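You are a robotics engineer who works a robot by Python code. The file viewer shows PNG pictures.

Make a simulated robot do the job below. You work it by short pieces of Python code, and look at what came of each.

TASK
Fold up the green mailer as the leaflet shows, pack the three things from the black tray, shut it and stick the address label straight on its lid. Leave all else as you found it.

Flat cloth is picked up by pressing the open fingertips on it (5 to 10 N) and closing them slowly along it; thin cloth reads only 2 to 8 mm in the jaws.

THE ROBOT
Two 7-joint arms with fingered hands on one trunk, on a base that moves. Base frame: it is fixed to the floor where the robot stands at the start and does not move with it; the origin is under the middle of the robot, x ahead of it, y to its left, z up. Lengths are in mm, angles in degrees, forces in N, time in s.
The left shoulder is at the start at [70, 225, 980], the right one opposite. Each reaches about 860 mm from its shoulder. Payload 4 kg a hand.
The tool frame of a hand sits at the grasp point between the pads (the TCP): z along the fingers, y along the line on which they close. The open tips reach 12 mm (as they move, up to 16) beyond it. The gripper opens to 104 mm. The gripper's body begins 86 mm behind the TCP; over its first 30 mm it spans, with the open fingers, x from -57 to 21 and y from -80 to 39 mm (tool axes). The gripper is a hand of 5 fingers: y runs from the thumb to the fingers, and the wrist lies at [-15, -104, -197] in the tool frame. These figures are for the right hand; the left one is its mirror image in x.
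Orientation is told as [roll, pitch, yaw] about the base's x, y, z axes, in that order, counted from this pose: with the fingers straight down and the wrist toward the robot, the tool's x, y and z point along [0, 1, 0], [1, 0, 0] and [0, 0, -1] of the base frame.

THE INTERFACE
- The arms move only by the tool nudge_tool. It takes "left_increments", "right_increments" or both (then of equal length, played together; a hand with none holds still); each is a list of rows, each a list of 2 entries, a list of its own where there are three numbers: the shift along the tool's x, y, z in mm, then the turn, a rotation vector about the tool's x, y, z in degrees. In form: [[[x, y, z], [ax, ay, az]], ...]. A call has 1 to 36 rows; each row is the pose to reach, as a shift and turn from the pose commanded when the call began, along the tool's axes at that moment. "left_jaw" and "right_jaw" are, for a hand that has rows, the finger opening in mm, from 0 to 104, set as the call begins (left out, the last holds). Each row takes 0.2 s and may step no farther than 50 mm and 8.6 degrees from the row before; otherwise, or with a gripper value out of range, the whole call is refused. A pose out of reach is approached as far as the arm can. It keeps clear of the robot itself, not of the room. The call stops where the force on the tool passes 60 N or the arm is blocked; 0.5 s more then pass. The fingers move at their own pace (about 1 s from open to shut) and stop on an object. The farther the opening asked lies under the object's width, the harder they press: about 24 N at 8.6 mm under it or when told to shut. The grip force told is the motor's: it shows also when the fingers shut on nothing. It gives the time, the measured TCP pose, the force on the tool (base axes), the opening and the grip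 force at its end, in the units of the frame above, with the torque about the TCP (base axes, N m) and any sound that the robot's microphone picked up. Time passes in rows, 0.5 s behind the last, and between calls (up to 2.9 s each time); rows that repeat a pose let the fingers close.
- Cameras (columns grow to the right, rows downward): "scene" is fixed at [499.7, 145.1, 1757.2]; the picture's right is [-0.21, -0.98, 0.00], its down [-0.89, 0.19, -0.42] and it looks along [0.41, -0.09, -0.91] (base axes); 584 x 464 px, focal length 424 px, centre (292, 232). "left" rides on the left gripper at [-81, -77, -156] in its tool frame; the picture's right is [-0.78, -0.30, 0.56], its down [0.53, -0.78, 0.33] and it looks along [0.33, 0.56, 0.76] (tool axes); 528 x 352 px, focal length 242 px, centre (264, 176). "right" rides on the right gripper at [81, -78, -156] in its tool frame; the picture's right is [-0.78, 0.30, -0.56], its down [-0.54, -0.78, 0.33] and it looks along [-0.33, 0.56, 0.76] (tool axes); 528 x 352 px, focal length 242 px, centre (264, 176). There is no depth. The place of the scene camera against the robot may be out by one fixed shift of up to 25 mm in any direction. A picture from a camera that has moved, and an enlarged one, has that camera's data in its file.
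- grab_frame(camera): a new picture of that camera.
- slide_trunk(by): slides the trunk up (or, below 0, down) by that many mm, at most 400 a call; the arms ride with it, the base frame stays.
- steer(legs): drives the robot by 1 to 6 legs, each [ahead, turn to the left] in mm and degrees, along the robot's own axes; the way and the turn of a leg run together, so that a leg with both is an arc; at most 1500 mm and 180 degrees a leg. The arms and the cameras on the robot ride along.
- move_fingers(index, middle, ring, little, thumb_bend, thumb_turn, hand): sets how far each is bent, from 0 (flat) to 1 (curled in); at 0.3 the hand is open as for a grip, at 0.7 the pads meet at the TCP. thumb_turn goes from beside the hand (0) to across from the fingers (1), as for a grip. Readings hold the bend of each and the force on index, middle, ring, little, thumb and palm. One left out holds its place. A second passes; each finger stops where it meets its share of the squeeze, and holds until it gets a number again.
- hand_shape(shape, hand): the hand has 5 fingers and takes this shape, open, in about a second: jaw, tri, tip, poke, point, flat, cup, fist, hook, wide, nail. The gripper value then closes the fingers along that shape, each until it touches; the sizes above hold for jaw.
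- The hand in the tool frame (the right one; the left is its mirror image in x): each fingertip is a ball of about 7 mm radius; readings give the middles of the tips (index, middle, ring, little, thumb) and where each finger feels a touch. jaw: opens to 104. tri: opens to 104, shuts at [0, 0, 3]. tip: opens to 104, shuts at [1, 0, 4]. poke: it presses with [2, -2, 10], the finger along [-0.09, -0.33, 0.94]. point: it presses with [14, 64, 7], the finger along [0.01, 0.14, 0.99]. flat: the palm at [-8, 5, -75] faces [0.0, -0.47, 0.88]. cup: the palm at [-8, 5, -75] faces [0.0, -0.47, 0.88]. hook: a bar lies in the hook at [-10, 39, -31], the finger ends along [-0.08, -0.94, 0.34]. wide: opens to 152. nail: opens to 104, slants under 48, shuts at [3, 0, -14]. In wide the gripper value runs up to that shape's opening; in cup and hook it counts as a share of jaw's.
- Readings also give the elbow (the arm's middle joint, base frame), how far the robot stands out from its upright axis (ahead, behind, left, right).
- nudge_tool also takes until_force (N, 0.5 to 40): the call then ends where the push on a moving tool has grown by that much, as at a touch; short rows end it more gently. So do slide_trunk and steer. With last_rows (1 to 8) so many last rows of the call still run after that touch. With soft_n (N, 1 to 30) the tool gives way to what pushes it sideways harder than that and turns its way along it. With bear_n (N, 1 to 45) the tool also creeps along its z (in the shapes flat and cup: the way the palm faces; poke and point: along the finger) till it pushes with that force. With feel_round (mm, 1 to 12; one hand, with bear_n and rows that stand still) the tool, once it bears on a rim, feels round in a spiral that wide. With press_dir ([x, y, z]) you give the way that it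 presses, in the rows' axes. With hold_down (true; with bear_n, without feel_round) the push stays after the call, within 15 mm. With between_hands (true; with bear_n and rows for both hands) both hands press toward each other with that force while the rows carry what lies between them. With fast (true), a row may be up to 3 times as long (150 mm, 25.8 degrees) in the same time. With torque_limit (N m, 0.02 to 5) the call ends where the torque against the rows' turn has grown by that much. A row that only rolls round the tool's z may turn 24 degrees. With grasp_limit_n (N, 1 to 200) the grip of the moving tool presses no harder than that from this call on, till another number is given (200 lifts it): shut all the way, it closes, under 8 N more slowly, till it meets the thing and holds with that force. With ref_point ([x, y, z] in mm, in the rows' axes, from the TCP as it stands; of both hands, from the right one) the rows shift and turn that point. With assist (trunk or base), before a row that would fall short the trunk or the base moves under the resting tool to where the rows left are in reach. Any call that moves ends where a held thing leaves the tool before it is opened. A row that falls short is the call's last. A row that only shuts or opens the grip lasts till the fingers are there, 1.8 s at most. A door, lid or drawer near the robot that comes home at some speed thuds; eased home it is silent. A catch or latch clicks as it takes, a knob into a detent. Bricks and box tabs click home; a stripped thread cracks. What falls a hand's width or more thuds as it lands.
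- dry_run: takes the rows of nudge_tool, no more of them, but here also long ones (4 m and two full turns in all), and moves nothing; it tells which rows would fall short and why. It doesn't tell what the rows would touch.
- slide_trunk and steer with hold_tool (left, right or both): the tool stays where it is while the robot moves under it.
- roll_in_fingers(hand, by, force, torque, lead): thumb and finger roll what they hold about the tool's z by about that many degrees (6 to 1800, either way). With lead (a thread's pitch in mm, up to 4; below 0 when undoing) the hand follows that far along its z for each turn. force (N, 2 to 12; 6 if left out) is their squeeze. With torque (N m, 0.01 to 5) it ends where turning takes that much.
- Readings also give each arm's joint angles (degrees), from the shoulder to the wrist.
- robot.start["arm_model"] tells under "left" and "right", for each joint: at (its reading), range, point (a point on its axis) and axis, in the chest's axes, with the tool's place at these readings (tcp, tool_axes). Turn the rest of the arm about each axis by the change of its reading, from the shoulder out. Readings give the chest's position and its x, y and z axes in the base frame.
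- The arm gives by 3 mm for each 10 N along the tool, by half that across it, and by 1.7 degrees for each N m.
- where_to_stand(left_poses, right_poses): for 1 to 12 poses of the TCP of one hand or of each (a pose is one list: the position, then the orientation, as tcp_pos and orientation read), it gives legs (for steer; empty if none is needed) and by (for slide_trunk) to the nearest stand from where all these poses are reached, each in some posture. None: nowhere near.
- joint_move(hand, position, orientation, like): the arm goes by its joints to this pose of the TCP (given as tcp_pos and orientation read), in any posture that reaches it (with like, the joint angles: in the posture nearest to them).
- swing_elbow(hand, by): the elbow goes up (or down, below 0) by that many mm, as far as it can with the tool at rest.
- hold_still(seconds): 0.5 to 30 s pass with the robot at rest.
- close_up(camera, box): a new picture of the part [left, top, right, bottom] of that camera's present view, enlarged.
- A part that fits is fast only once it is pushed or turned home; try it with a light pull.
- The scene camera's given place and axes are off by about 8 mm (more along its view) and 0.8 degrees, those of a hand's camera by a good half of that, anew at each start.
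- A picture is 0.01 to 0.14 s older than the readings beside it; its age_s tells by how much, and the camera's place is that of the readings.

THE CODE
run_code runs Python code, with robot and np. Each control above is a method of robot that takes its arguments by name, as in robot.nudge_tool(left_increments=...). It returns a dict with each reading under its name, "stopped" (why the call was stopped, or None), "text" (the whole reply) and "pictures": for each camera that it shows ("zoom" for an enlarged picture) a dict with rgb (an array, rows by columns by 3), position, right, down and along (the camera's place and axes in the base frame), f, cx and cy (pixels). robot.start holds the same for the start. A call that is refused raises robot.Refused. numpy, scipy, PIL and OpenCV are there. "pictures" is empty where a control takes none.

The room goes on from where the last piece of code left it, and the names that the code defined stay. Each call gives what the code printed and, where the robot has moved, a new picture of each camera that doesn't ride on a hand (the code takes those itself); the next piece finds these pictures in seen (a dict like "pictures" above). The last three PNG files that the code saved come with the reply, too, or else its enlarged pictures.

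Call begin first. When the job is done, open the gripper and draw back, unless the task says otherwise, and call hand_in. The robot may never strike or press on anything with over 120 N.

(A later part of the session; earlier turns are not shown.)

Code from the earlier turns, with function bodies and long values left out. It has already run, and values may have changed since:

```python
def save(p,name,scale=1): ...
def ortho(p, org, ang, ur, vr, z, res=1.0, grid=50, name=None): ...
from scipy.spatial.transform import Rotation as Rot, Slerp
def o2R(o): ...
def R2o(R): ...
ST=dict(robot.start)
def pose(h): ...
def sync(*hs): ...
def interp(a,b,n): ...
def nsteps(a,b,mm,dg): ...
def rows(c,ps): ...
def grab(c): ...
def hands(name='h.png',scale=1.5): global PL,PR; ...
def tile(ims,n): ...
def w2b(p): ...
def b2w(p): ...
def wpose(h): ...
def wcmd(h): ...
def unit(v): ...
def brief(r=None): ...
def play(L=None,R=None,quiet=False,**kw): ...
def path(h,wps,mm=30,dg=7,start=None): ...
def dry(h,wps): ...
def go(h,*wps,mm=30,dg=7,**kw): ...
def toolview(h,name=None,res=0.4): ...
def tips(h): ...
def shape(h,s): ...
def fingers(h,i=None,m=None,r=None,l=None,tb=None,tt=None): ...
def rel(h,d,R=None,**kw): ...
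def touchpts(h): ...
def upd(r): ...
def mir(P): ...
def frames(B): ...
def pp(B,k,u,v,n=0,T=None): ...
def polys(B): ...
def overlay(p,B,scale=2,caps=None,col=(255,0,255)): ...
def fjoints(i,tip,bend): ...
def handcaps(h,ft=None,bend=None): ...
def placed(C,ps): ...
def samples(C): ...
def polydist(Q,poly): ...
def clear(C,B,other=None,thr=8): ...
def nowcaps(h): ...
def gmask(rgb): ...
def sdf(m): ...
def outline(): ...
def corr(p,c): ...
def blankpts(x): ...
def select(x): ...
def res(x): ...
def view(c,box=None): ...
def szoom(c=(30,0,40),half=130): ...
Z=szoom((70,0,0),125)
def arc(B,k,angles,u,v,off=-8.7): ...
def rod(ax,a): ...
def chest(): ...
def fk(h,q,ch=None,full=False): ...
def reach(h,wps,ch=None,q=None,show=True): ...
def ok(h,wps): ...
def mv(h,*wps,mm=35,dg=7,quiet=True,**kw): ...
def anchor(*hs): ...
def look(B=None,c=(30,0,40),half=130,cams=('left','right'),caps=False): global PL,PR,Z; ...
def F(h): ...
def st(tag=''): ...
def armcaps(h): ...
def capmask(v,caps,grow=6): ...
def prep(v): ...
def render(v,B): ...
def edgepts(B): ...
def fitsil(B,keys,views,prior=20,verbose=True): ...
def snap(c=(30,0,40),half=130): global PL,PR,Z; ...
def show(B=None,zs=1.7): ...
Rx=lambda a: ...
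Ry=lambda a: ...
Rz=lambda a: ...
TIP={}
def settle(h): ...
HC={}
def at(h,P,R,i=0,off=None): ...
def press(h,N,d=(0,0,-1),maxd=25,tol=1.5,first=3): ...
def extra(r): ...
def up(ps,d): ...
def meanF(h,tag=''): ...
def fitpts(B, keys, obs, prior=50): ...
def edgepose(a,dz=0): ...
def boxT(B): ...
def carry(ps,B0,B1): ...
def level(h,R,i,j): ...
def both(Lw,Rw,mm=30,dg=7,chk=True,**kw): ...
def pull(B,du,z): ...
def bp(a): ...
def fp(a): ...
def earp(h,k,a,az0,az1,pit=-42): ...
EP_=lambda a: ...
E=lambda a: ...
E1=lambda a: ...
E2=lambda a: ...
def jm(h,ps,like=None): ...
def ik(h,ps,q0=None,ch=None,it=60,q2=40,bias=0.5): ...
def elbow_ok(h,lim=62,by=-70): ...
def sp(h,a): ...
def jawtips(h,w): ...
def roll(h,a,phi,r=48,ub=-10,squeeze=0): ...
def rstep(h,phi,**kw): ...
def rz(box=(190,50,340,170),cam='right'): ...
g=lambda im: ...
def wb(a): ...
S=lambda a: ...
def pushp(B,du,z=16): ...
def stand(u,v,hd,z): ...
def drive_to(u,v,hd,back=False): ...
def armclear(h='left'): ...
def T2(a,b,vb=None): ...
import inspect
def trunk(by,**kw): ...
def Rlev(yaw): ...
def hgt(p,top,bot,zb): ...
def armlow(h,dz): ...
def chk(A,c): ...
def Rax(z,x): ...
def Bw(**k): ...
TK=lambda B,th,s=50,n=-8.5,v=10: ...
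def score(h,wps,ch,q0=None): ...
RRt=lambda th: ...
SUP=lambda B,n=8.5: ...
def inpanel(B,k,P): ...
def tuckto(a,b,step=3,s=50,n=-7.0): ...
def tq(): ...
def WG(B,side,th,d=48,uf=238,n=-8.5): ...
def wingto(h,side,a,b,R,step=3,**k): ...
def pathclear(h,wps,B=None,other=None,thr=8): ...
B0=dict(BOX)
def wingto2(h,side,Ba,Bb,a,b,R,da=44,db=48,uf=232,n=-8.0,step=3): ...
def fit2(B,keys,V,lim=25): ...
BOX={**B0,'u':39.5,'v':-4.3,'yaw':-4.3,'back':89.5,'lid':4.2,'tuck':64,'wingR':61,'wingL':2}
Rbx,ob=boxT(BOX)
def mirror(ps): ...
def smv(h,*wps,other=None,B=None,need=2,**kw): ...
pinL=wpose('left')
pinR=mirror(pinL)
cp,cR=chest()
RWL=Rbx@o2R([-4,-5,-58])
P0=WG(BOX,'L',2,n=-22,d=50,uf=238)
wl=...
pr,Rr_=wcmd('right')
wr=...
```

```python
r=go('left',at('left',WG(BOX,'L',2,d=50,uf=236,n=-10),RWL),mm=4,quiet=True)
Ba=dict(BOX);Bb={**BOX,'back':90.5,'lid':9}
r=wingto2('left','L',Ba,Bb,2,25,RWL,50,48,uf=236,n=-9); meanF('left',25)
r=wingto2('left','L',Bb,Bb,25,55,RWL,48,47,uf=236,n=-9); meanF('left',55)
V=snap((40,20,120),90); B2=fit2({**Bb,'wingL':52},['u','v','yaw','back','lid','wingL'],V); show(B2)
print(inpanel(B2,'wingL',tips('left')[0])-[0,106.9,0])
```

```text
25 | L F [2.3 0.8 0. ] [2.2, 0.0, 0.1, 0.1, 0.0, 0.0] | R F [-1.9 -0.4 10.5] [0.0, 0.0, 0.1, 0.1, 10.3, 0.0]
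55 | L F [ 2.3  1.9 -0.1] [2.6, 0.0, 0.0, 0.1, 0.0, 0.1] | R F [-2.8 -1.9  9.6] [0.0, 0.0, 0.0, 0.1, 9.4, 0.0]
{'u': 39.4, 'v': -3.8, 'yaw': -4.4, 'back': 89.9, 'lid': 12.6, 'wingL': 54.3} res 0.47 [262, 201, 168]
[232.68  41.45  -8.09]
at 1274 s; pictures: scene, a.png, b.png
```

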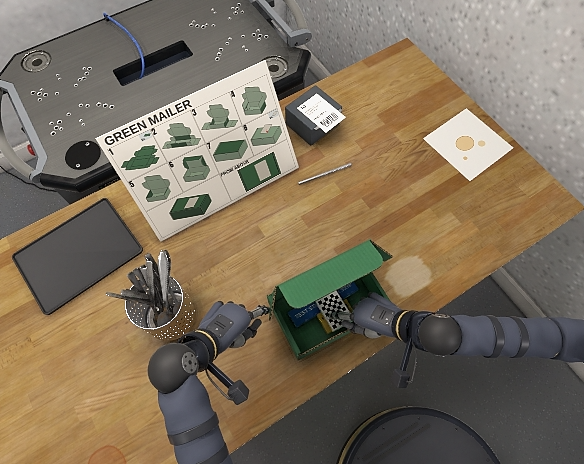

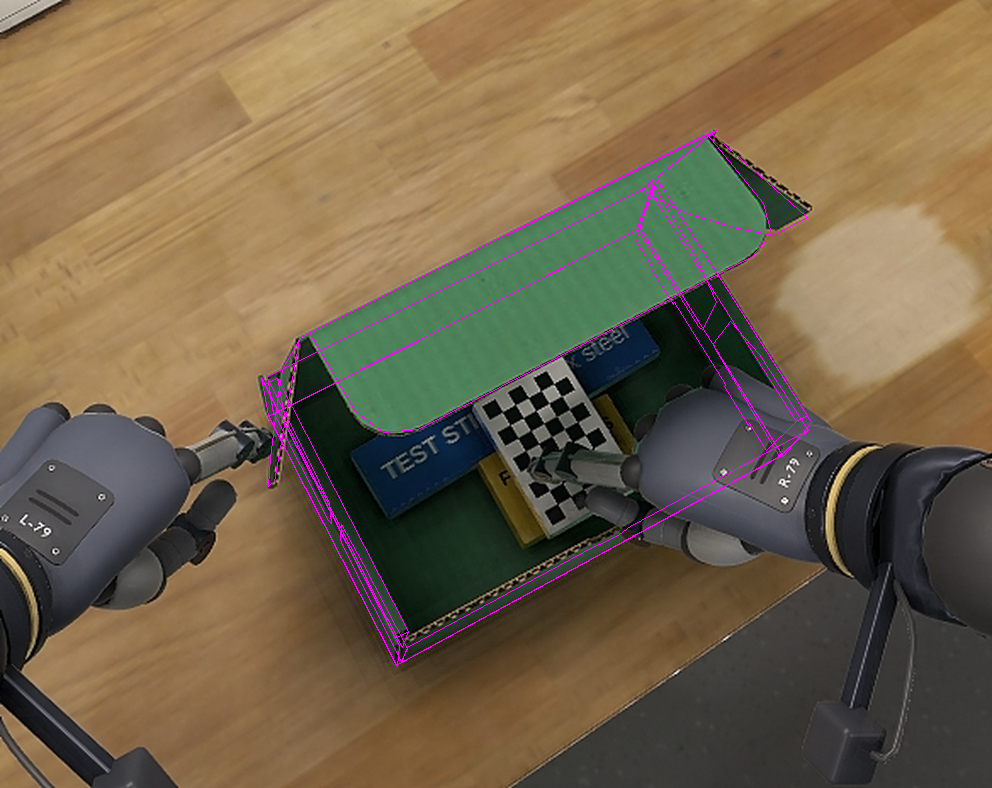

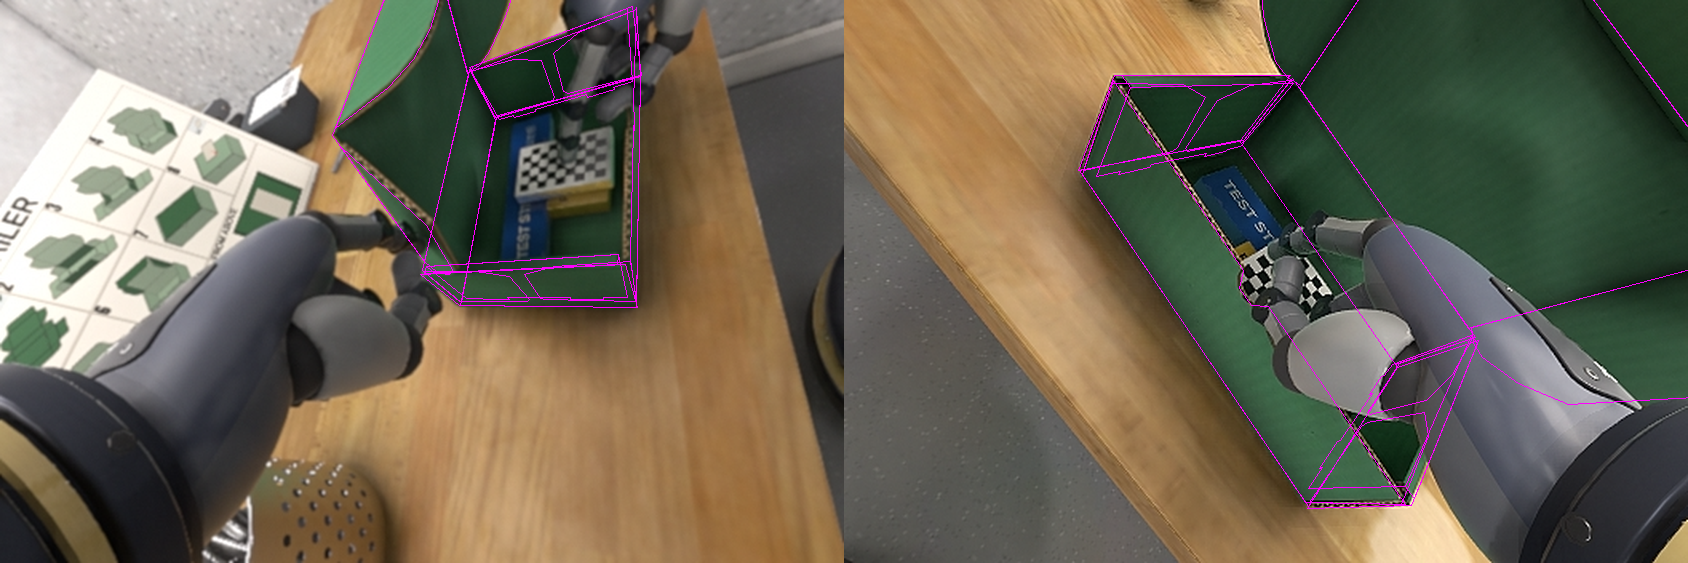

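```python
B3={**B2,'lid':9}
r=wingto2('left','L',B2,B3,55,90,RWL,41.5,42,uf=234,n=-8.3); meanF('left',90)
V=snap((40,20,120),90); B4=fit2({**B3,'wingL':89},['back','lid','wingL','wingR'],V)
print(inpanel(B4,'wingL',tips('left')[0])-[0,106.9,0]); save(overlay(Z,B4,1.4),'c.png')
pl,Rl_=wcmd('left')
r=mv('left',(pl+[8,12,0],Rl_),(pl+[12,42,0],Rl_),mm=5)
V=snap((40,20,120),90); BOX=fit2({**B4,'wingL':64,'lid':8,'back':89.5},['u','v','yaw','back','lid','wingR','wingL'],V); show(BOX)
```

```text
90 | L F [0.9 1.8 0.5] [1.7, 0.0, 0.0, 0.0, 0.0, 0.0] | R F [-2.  -1.2  9.5] [0.0, 0.0, 0.0, 0.0, 8.8, 0.1]
{'back': 88.9, 'lid': 8.4, 'wingL': 92.7, 'wingR': 59.3} res 0.53 [241, 201, 171]
[225.84  46.1   -8.09]
{'u': 38.8, 'v': -4.2, 'yaw': -4.4, 'back': 89.7, 'lid': 3.5, 'wingR': 58.9, 'wingL': 62.0} res 0.49 [249, 201, 162]
at 1280 s; pictures: scene, c.png, a.png, b.png
```

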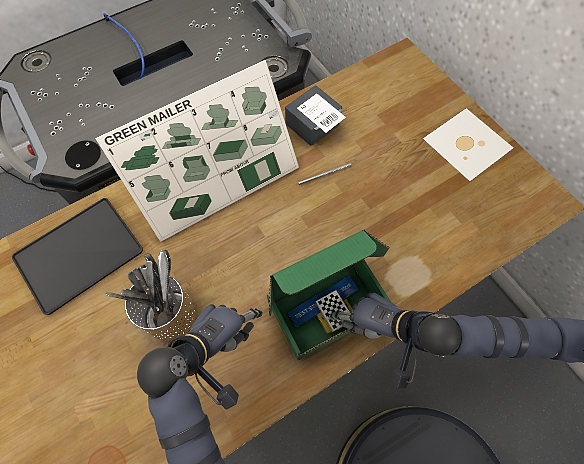

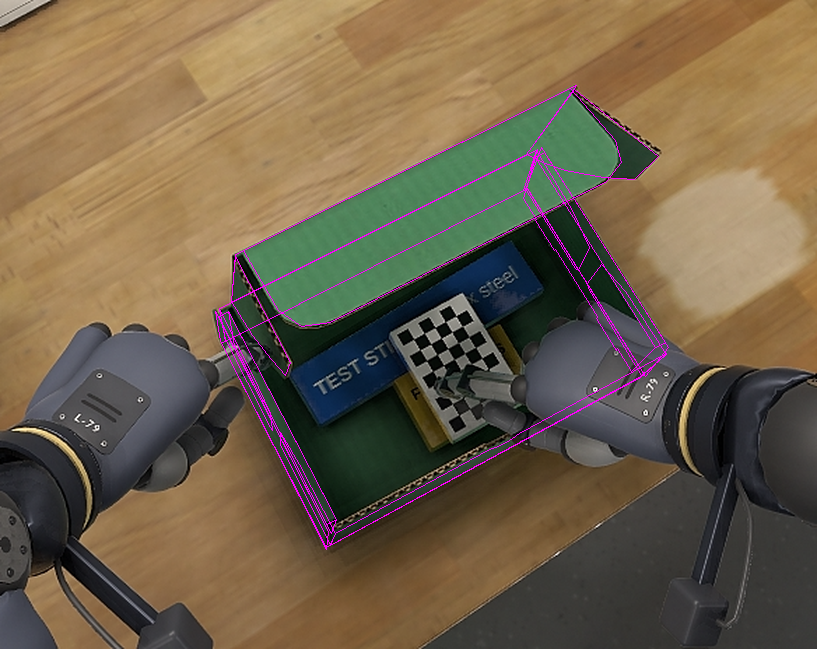

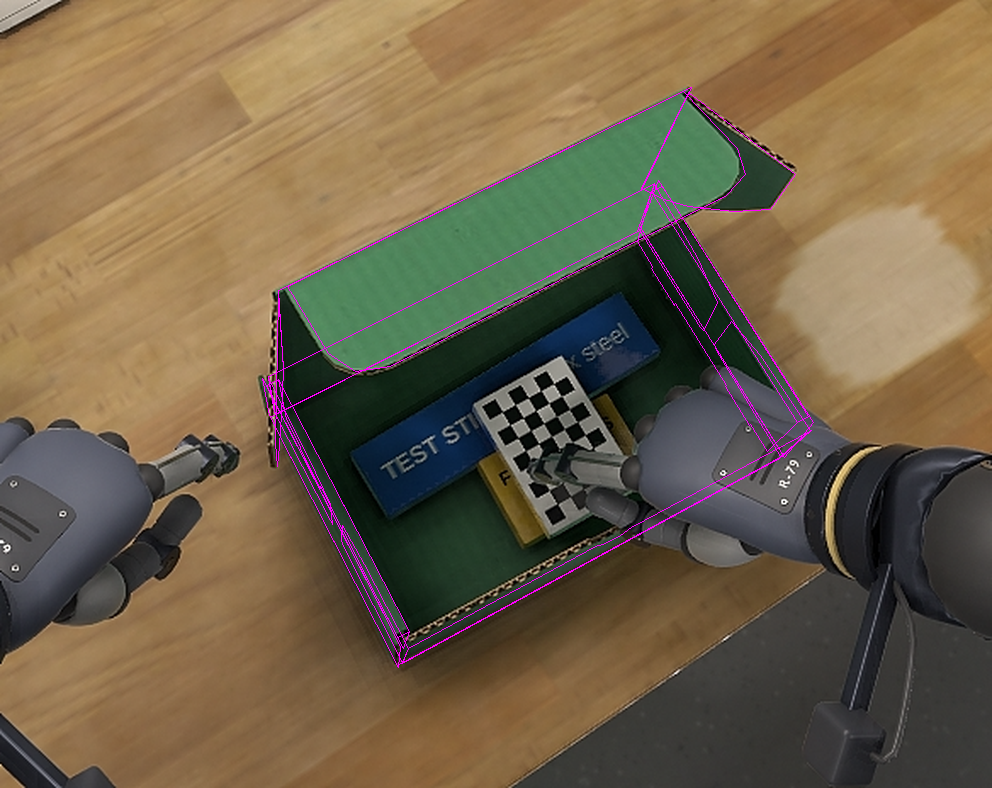

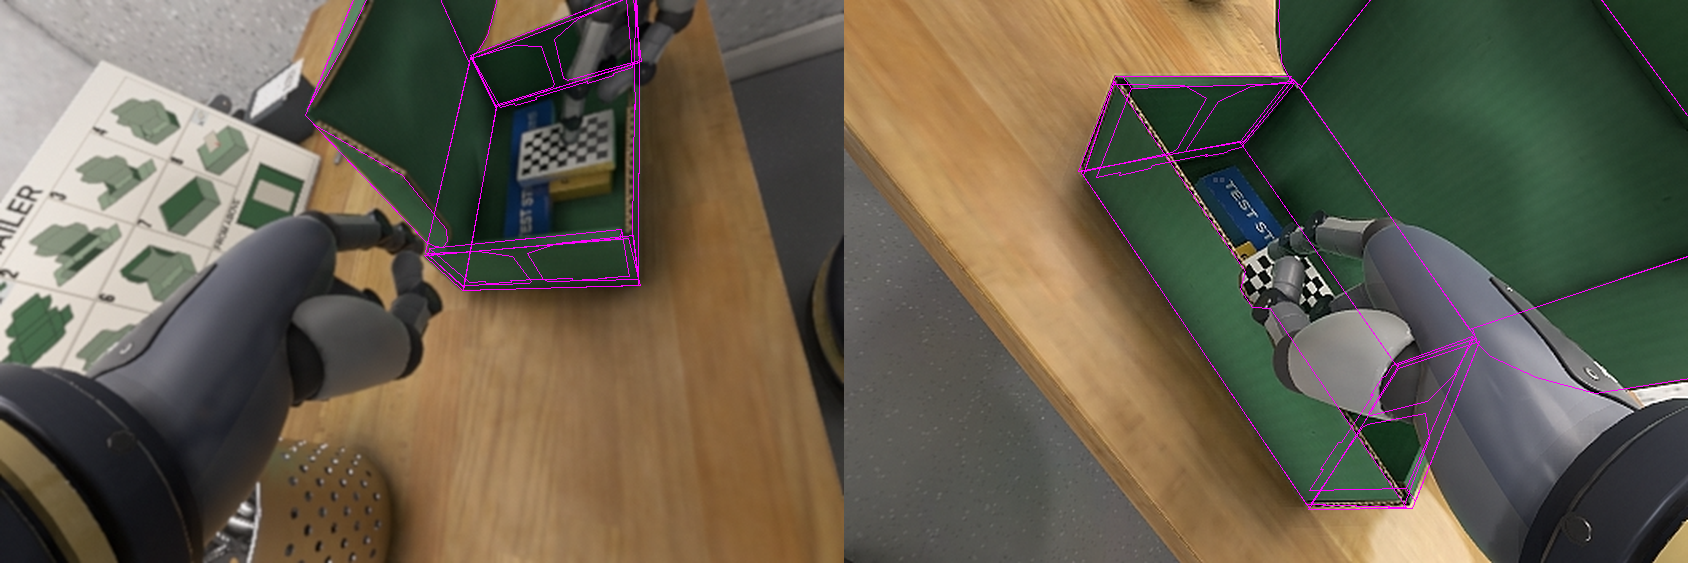

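```python
Rbx,ob=boxT(BOX)
r=rel('right',[0,0,25],mm=5,quiet=True); settle('left'); settle('right')
def Rside(h,a,t):
    R=Rbx@Ry(t)@Rax([np.cos(np.radians(a)),-np.sin(np.radians(a)),0],[0,0,-1])
    return R if h=='left' else mirror((ob,R))[1]
for a,t in[(55,20),(55,35),(65,30),(45,30),(55,50)]:
    out=[];W_={'left':[],'right':[]}
    for th,ld in((60,3.5),(94,3.5),(94,25),(94,48)):
        Bc=Bw(wingL=th,wingR=th,lid=ld)
        for h,s in(('left','L'),('right','R')): W_[h].append(at(h,WG(Bc,s,th,d=30,uf=254),Rside(h,a,t)))
        c=clear(placed(HC['left'],W_['left'][-1]),Bc,thr=14); c=[x for x in c if not(x[0]=='wingL' and x[1]=='idx3' and x[2]>-0.3)]; out.append(sorted(c,key=lambda x:x[2])[:2])
    print(a,t,out); print('   ',score('left',W_['left'],chest(),ST['left_joint angles']),score('right',W_['right'],chest(),ST['right_joint angles']))
```

```text
55 20 [[], [], [], [('tuck', 'th3', 10.7)]]
    [(0, 32, 4, 33), (0, 30, 4, 32), (0, 28, 4, 31), (0, 30, 4, 29)] [(0, 32, 4, 21), (0, 32, 4, 19), (0, 29, 4, 18), (0, 32, 4, 15)]
55 35 [[], [], [('tuck', 'th3', 12.7)], [('tuck', 'th3', 7.9)]]
    [(0, 28, 4, 36), (0, 26, 4, 35), (0, 23, 4, 35), (0, 23, 4, 35)] [(0, 28, 4, 25), (0, 27, 4, 23), (0, 24, 4, 23), (0, 25, 4, 22)]
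65 30 [[], [], [], []]
    [(0, 34, 4, 39), (0, 31, 4, 38), (0, 28, 4, 38), (0, 29, 4, 38)] [(0, 30, 4, 31), (0, 29, 4, 29), (0, 26, 4, 28), (0, 27, 4, 27)]
45 30 [[], [], [('tuck', 'th2', 7.3)], [('tuck', 'th3', 1.6)]]
    [(0, 27, 4, 30), (0, 25, 4, 29), (0, 22, 4, 29), (0, 23, 4, 27)] [(0, 30, 4, 17), (0, 30, 4, 16), (0, 27, 4, 15), (0, 29, 4, 14)]
55 50 [[], [], [('tuck', 'th3', 9.2)], [('tuck', 'th3', 6.4)]]
    [(0, 31, 4, 37), (0, 29, 4, 37), (0, 23, 4, 36), (0, 22, 4, 36)] [(0, 30, 4, 26), (0, 29, 4, 24), (0, 24, 4, 23), (0, 23, 4, 23)]
at 1283 s; pictures: scene
```

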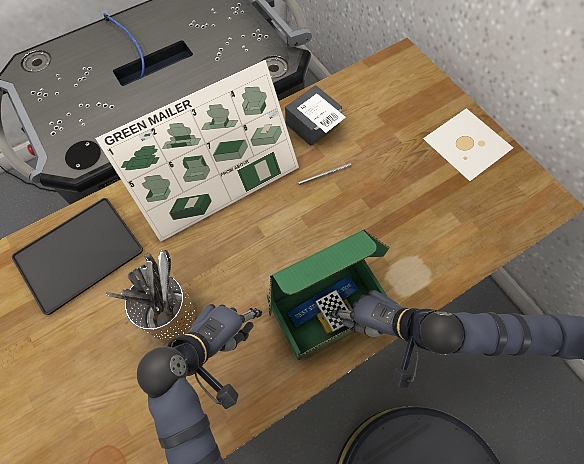

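```python
RSL,RSR=Rside('left',58,20),Rside('right',58,20)
def WP(h,B,th,d=31,uf=254,n=-8.5): return at(h,WG(B,h[0].upper(),th,d=d,uf=uf,n=n),RSL if h=='left' else RSR)
pr,Rr_=wcmd('right')
a=WP('right',BOX,59,n=-24); wr=[(pr+[-30,-20,50],Rr_),(a[0]+[-70,-60,20],a[1]),a]
smv('right',*wr,mm=22)
a=WP('left',BOX,62,n=-24); wl=[(a[0]+[-20,40,0],a[1]),a]
smv('left',*wl,mm=22); settle('left'); settle('right')
r=both([WP('left',BOX,62,n=-10)],[WP('right',BOX,60,n=-10)],mm=4)
ths=np.linspace(62,91,11)
r=play(L=[WP('left',BOX,t) for t in ths],R=[WP('right',BOX,t) for t in ths],quiet=True); meanF('left','in')
V=snap((60,0,120),80); B2=fit2(Bw(wingL=88,wingR=88,lid=5),['u','v','yaw','back','lid','wingR','wingL'],V); show(B2)
for h in('left','right'): print(inpanel(B2,'wing'+h[0].upper(),tips(h)[0]),ST.get(h+'_touch'))
```

```text
right path [(8.8, 'wingR', 'th3')]
left path [(9.6, 'wingL', 'th3')]
in | L F [0.7 2.6 0.7] [2.5, 0.1, 0.1, 0.1, 0.1, 0.0] | R F [-0.4 -2.6 -0.1] [2.8, 0.0, 0.1, 0.0, 0.0, 0.1]
{'u': 39.8, 'v': -2.4, 'yaw': -4.2, 'back': 91.0, 'lid': 4.5, 'wingR': 85.6, 'wingL': 94.1} res 0.61 [259, 180, 183]
[248.58 133.18  -7.35] [[-14.5, 58.6, 4.6], None, None, None, None]
[ 251.25 -134.35   -9.38] [[13.4, 59.0, 4.3], None, None, None, None]
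at 1299 s; pictures: scene, a.png, b.png
```

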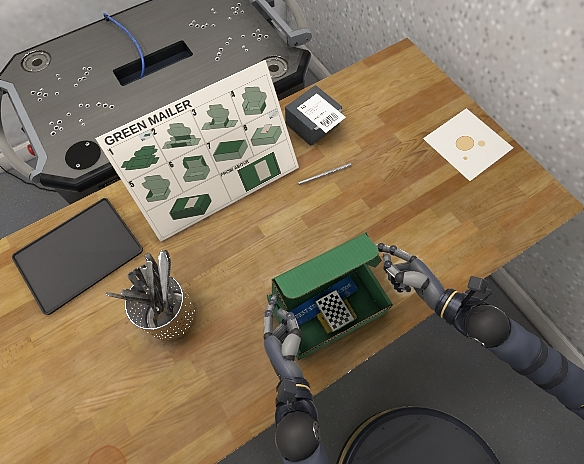

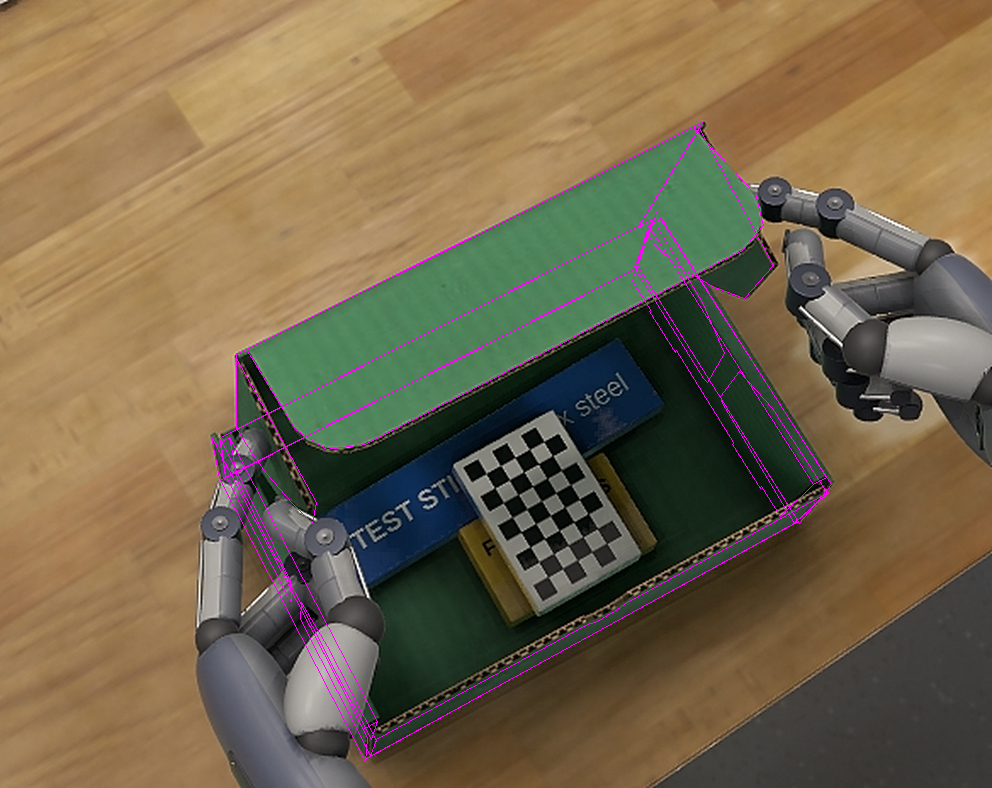

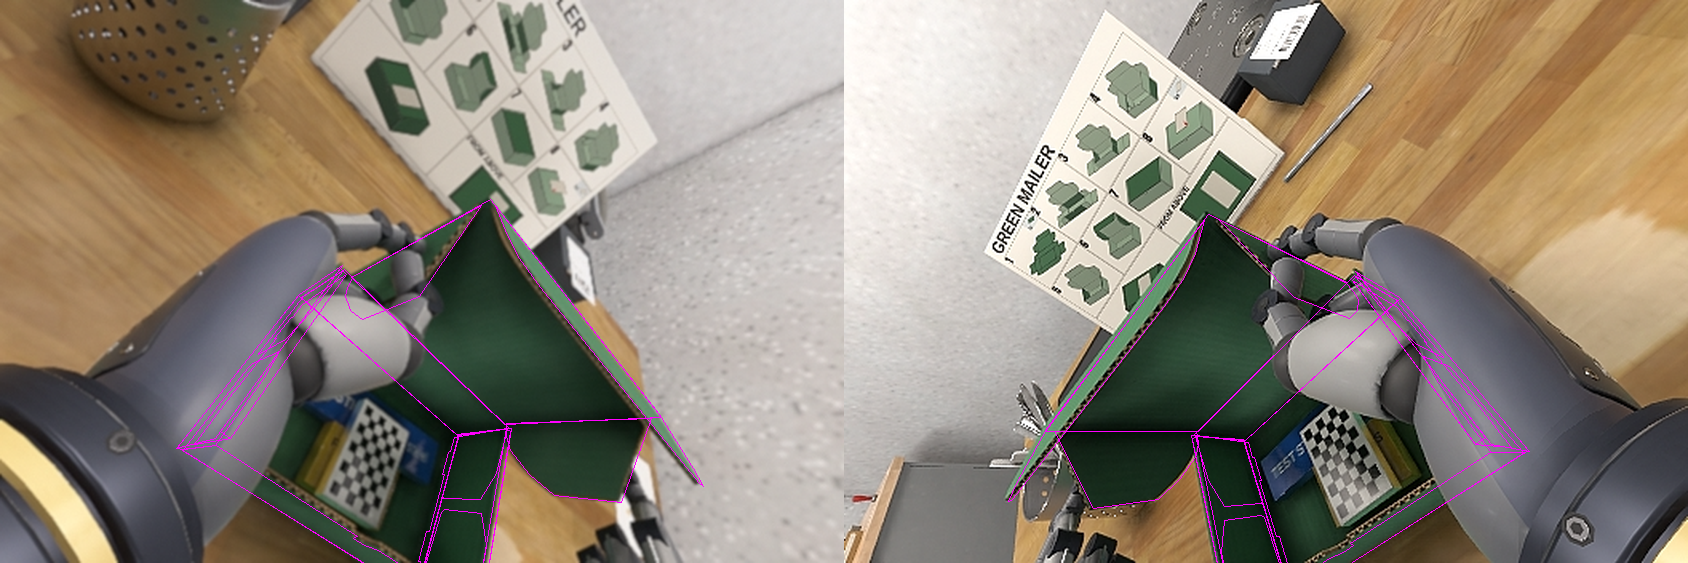

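```python
r=rel('right',Rbx@[0,3.5,0],mm=1,quiet=True); meanF('right','in')
V=snap((60,0,120),80); B2=fit2({**B2,'wingR':92},['u','v','yaw','back','lid','wingR','wingL'],V)
def swing(B,ang,hs=('left','right'),bias=0.0,step=1.5,**kw):
    hp=pp(B,'lid',144.8,0); ax=-frames(B)['lid'][:3,1]; n=max(1,int(abs(ang)/step)); S={}
    for h in hs:
        p,R=wcmd(h); t=p+R@TIP[h][0]
        S[h[0].upper()]=[(p+hp+Rot.from_rotvec(ax*np.radians(ang*f)).apply(t-hp)-t+[0,0,-bias*f],R) for f in np.linspace(0,1,n+1)[1:]]
    return play(**S,quiet=True,**kw)
r=swing(B2,8,bias=2.0); meanF('left','8')
V=snap((60,0,120),80); B3=fit2({**B2,'lid':B2['lid']+7},['u','v','yaw','back','lid','wingR','wingL'],V); show(B3)
for h in('left','right'): print(inpanel(B3,'wing'+h[0].upper(),tips(h)[0]),ST.get(h+'_touch'))
```

```text
in | L F [0.9 1.7 0.7] [2.0, 0.1, 0.1, 0.0, 0.1, 0.0] | R F [-0.7 -2.7  0. ] [2.7, 0.0, 0.1, 0.0, 0.1, 0.1]
{'u': 39.7, 'v': -2.7, 'yaw': -4.0, 'back': 90.7, 'lid': 4.6, 'wingR': 93.0, 'wingL': 94.2} res 0.5 [261, 176, 180]
8 | L F [0.4 1.8 0.8] [1.7, 0.0, 0.1, 0.0, 0.0, 0.0] | R F [ 0.3 -2.4  0.6] [2.0, 0.0, 0.1, 0.0, 0.0, 0.1]
{'u': 39.6, 'v': -2.7, 'yaw': -4.1, 'back': 90.8, 'lid': 11.7, 'wingR': 97.1, 'wingL': 94.3} res 0.45 [265, 192, 188]
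[245.19 136.34  -5.8 ] [[-13.5, 60.0, 4.6], None, None, None, None]
[ 250.83 -132.5   -11.28] [[14.1, 59.9, 5.1], None, None, None, None]
at 1304 s; pictures: scene, a.png, b.png
```

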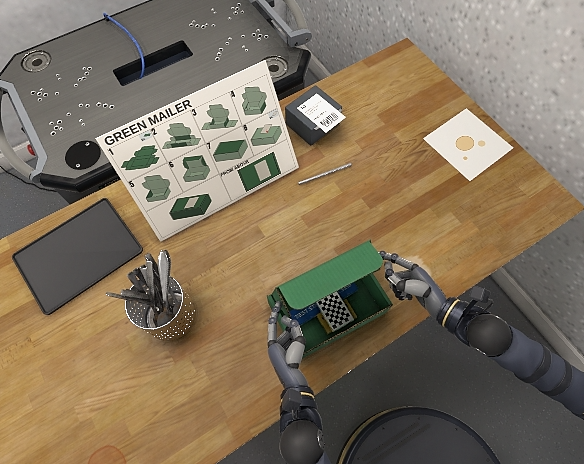

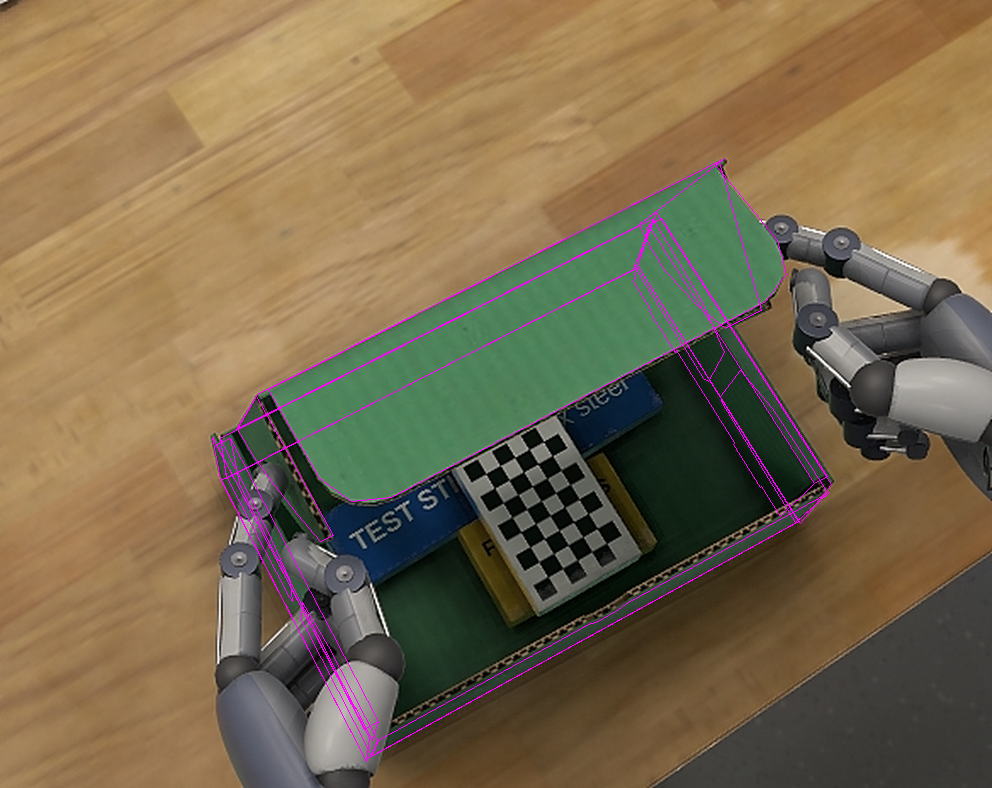

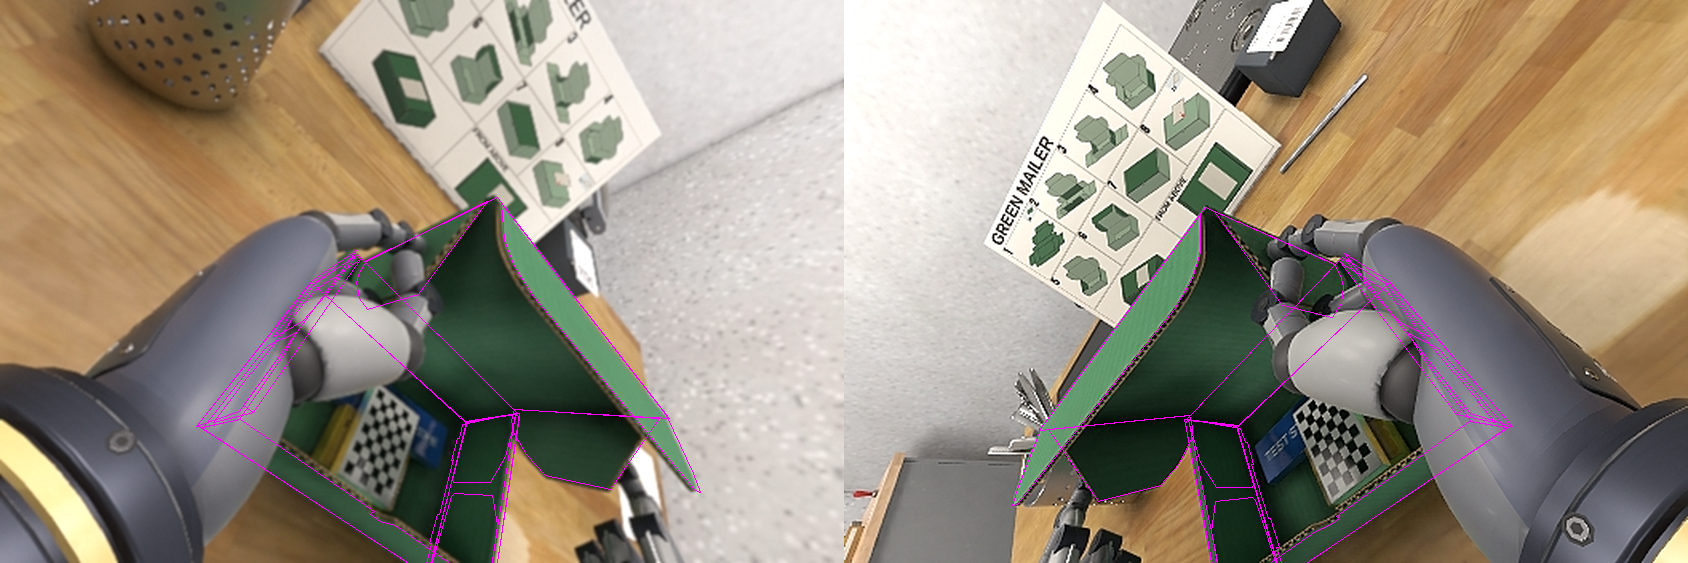

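```python
r=swing(B3,14,bias=2.5); meanF('left','22')
V=snap((60,0,120),80); B4=fit2({**B3,'lid':B3['lid']+12},['u','v','yaw','back','lid','wingR','wingL'],V); show(B4)
for h in('left','right'): print(inpanel(B4,'wing'+h[0].upper(),tips(h)[0]),ST.get(h+'_touch'))
```

```text
22 | L F [-0.   0.9  0.1] [0.7, 0.0, 0.1, 0.1, 0.0, 0.0] | R F [ 0.1 -0.8  0.5] [0.7, 0.1, 0.0, 0.0, 0.0, 0.0]
diverged {'u': 39.8, 'v': -3.4, 'yaw': -4.1, 'back': 87.7, 'lid': 11.9, 'wingR': 185.9, 'wingL': 71.6}
[243.68 140.23  -7.91] [[-14.0, 60.2, 4.4], None, None, None, None]
[ 247.99 -139.33  -10.6 ] [[14.2, 59.9, 4.8], None, None, None, None]
at 1307 s; pictures: scene, a.png, b.png
```

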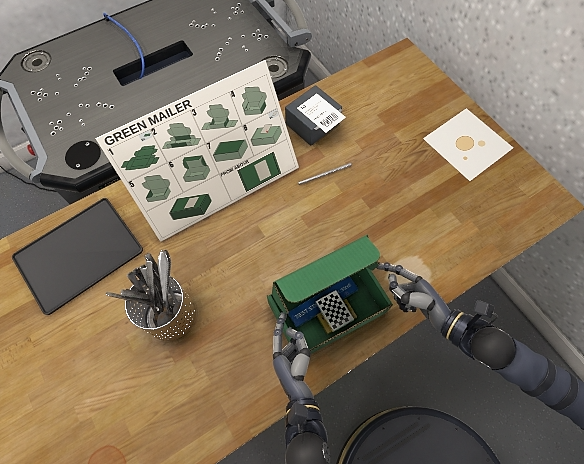

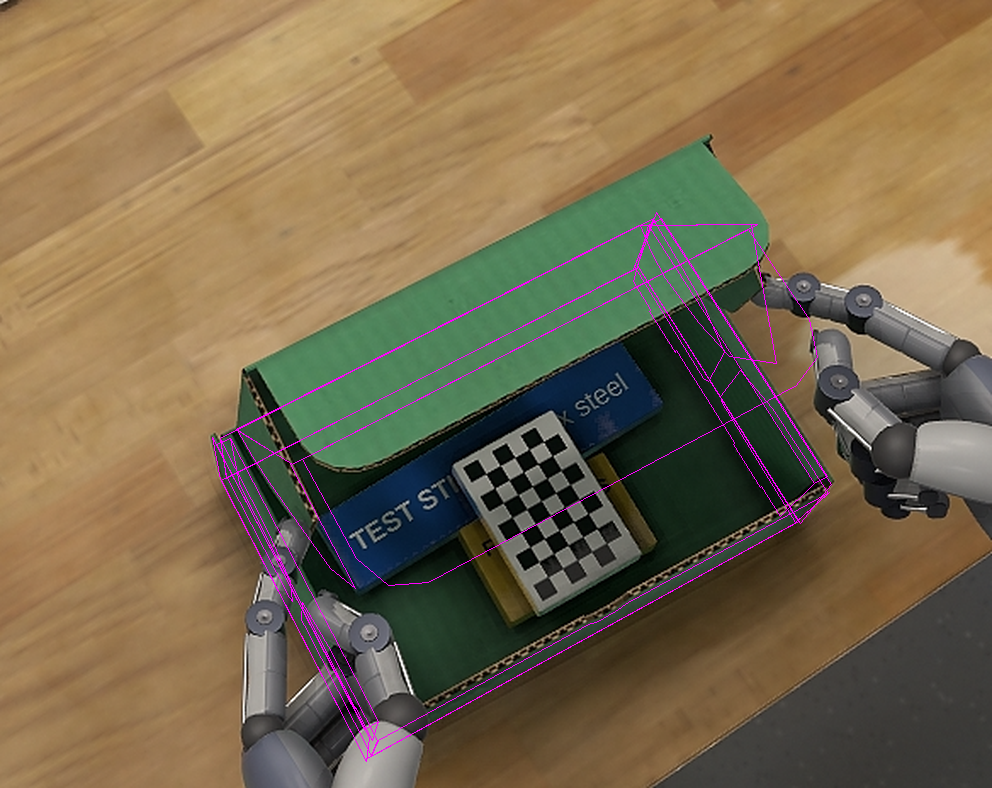

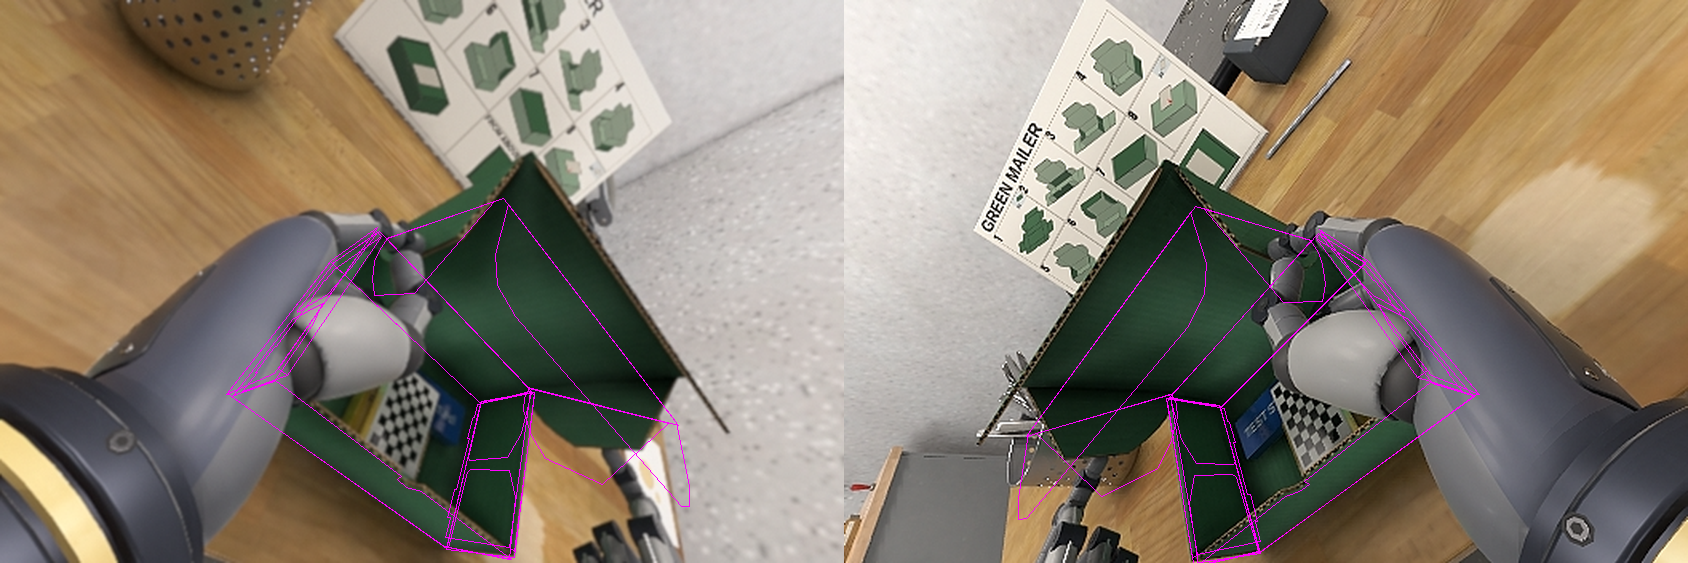

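```python
pl,Rl_=wcmd('left');pr,Rr_=wcmd('right')
r=both([(pl+Rbx@[8,12,0],Rl_),(pl+Rbx@[10,45,0],Rl_),(pl+Rbx@[-10,110,50],Rl_)],[(pr+Rbx@[8,-12,0],Rr_),(pr+Rbx@[10,-45,0],Rr_),(pr+Rbx@[-10,-110,50],Rr_)],mm=8)
shape('left','tip');shape('right','tip')
r=play(L=[wcmd('left')]*5,R=[wcmd('right')]*5,left_jaw=50,right_jaw=50,quiet=True); settle('left');settle('right'); print(TIP)
V=snap((60,0,120),80); BOX=fit2({**B3,'lid':5,'wingL':67,'wingR':67},['u','v','yaw','back','lid','wingR','wingL','tuck'],V); show(BOX); Rbx,ob=boxT(BOX)
```

```text
{'left': array([[  0.3,  32.3,   2.9],
       [  8.9,  -3.8, -46.6],
       [ 25. ,  -7. , -56.1],
       [ 37. ,  -8.3, -62.2],
       [ -0.1, -33.1,   2.6]]), 'right': array([[  0.7,  32.4,   4.3],
       [ -9.1,  -4.3, -46.5],
       [-25.1,  -6.9, -54.9],
       [-37.3,  -7.9, -61.4],
       [  0. , -33. ,   3.3]])}
diverged {'u': 39.7, 'v': -3.9, 'yaw': -4.1, 'back': 89.5, 'lid': 4.0, 'wingR': 73.8, 'wingL': 68.6, 'tuck': 119.3}
at 1317 s; pictures: scene, a.png, b.png
```

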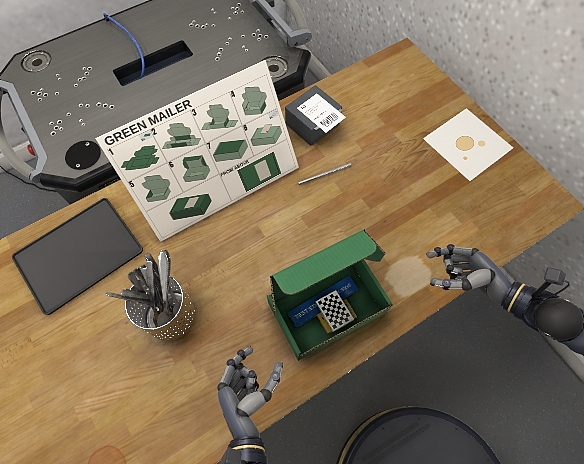

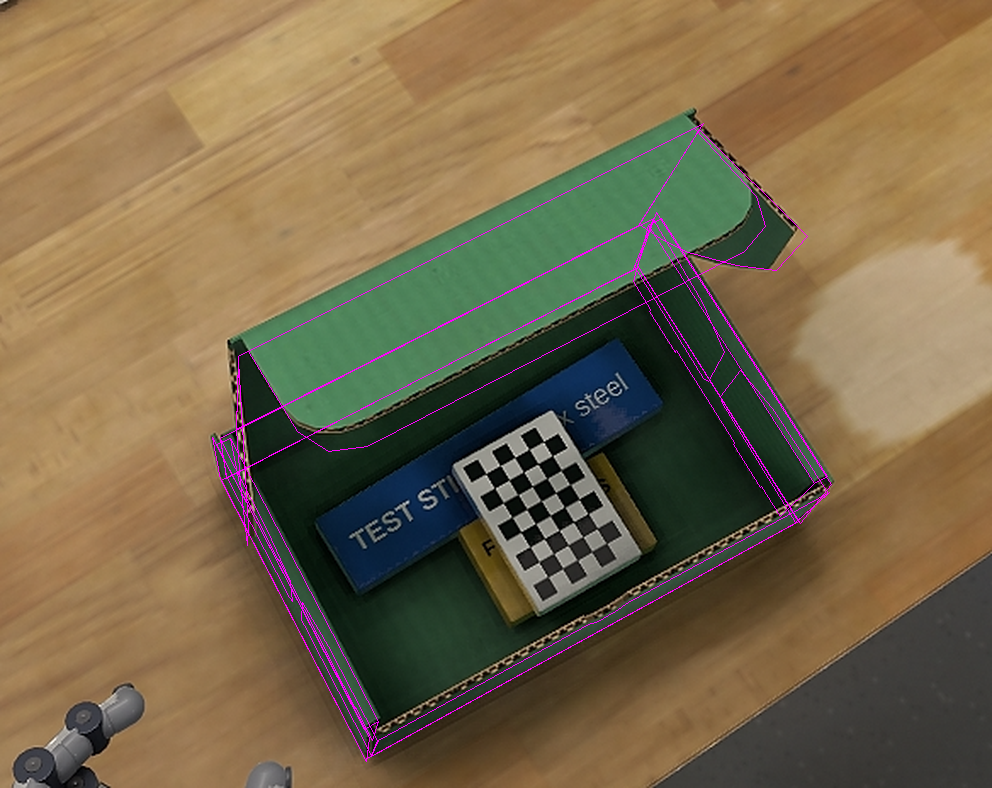

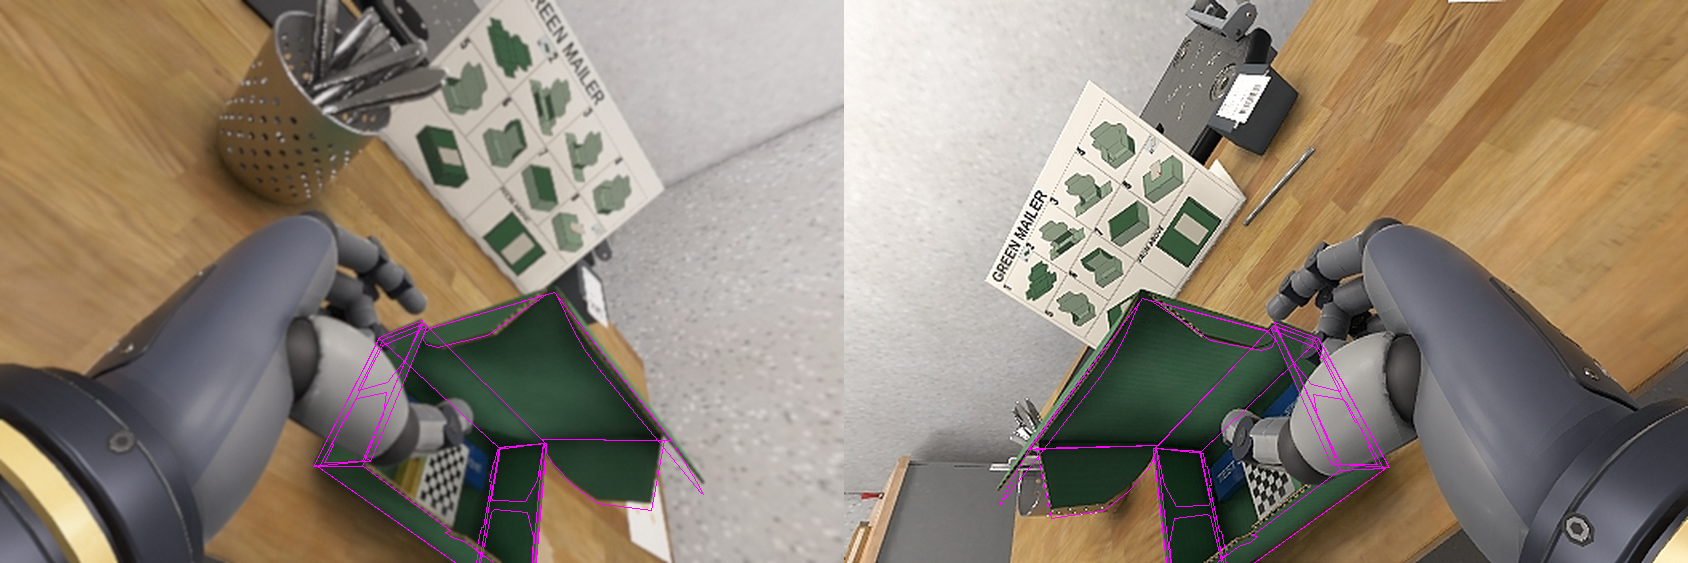

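```python
src=inspect.getsource(fitsil).replace("diff_step=1e-3,max_nfev=15)","diff_step=1e-3,max_nfev=15,bounds=(95,105))")
exec(src)
BOX=fitsil({**B3,'back':89.5,'lid':4,'wingL':68,'wingR':72},['u','v','yaw','back','lid','wingR','wingL','tuck'],V,prior=8); Rbx,ob=boxT(BOX); show(BOX)
def corner(h,B,rho,th=94,uf_t=248,uf_i=258,vi=88,ni=-8.5,rot=1.0):
    """thumb tip on the wing, index tip behind the lid; rho: outward lean about the thumb-index line"""
    s=h[0].upper();sg=1 if h=='left' else -1
    tI,tT=TIP[h][0],TIP[h][4];Dn=np.linalg.norm(tI-tT)
    I=pp(B,'lid',uf_i,sg*vi,ni)
    ds=np.linspace(15,62,200);Ts=np.array([WG(B,s,th,d=d,uf=uf_t) for d in ds[[0,-1]]]);Ts=Ts[0]+(ds-15)[:,None]/47*(Ts[1]-Ts[0])
    k=np.argmin(abs(np.linalg.norm(Ts-I,axis=1)-Dn));T=Ts[k]
    y=unit(I-T);dn=-frames(B)['lid'][:3,0];z=unit(dn-(dn@y)*y);z=Rot.from_rotvec(y*np.radians(-sg*rho)).apply(z)
    R=np.c_[np.cross(y,z),y,z]
    yt=unit(tI-tT);zt=unit(np.array([0,0,1.])-yt[2]*yt);Rt=np.c_[np.cross(yt,zt),yt,zt];R=R@Rt.T
    return (T-R@tT,R),ds[k]
for rho in(15,30,45,60):
    out=[];W_={'left':[],'right':[]}
    for ld in(4,25,45):
        Bc=Bw(wingL=94,wingR=94,lid=ld)
        for h in W_: ps,d=corner(h,Bc,rho);W_[h].append(ps)
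        c=clear(placed(HC['left'],W_['left'][-1]),Bc,placed(HC['right'],W_['right'][-1]),thr=14); out.append(sorted(c,key=lambda x:x[2])[:4])
    print(rho,round(d),np.round(R2o(W_['left'][0][1])),out); print('   ',score('left',W_['left'],chest(),ST['left_joint angles']),score('right',W_['right'],chest(),ST['right_joint angles']))
```

```text
{'u': 39.7, 'v': -3.7, 'yaw': -4.0, 'back': 89.8, 'lid': 3.6, 'wingR': 73.8, 'wingL': 76.0, 'tuck': 62.9} res 0.55 [337, 251, 229]
15 51 [-14. -13. -26.] [[('lid', 'mid2', -6.1), ('wingL', 'mid2', -2.7), ('tuck', 'mid2', -1.6)], [('lid', 'mid2', -6.1), ('wingL', 'mid2', -2.7), ('tuck', 'mid2', -1.6)], [('lid', 'mid2', -6.1), ('wingL', 'mid2', -2.7), ('tuck', 'mid2', -1.6)]]
    [(0, 48, 4, 40), (0, 36, 4, 40), (0, 40, 4, 35)] [(0, 46, 4, 37), (0, 35, 4, 39), (0, 39, 4, 36)]
30 51 [-29. -13. -26.] [[('wingL', 'th3', -0.5), ('lid', 'idx3', -0.0), ('tuck', 'mid2', 7.0)], [('wingL', 'th3', -0.5), ('lid', 'idx3', -0.0), ('tuck', 'mid2', 7.0)], [('wingL', 'th3', -0.5), ('lid', 'idx3', -0.0), ('tuck', 'mid2', 7.0)]]
    [(0, 57, 4, 40), (0, 45, 4, 40), (0, 47, 4, 31)] [(0, 52, 4, 41), (0, 41, 4, 41), (0, 43, 4, 31)]
45 51 [-44. -13. -26.] [[('wingL', 'th3', -0.5), ('lid', 'idx3', -0.0), ('tuck', 'idx2', 13.0)], [('wingL', 'th3', -0.5), ('lid', 'idx3', -0.0), ('tuck', 'idx2', 13.0)], [('wingL', 'th3', -0.5), ('lid', 'idx3', -0.0), ('tuck', 'idx2', 13.0)]]
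    [(0, 60, 2, 37), (0, 57, 5, 37), (0, 43, 5, 29)] [(0, 34, 3, 39), (0, 50, 4, 45), (0, 52, 4, 38)]
60 51 [-59. -13. -26.] [[('wingL', 'th3', -0.5), ('lid', 'idx3', -0.0)], [('wingL', 'th3', -0.5), ('lid', 'idx3', -0.0)], [('wingL', 'th3', -0.5), ('lid', 'idx3', -0.0)]]
    [(0, 48, 5, 31), (0, 45, 5, 31), (0, 40, 5, 26)] [(0, 45, 3, 38), (0, 63, 4, 43), (0, 63, 2, 40)]
at 1317 s; pictures: a.png, b.png
```

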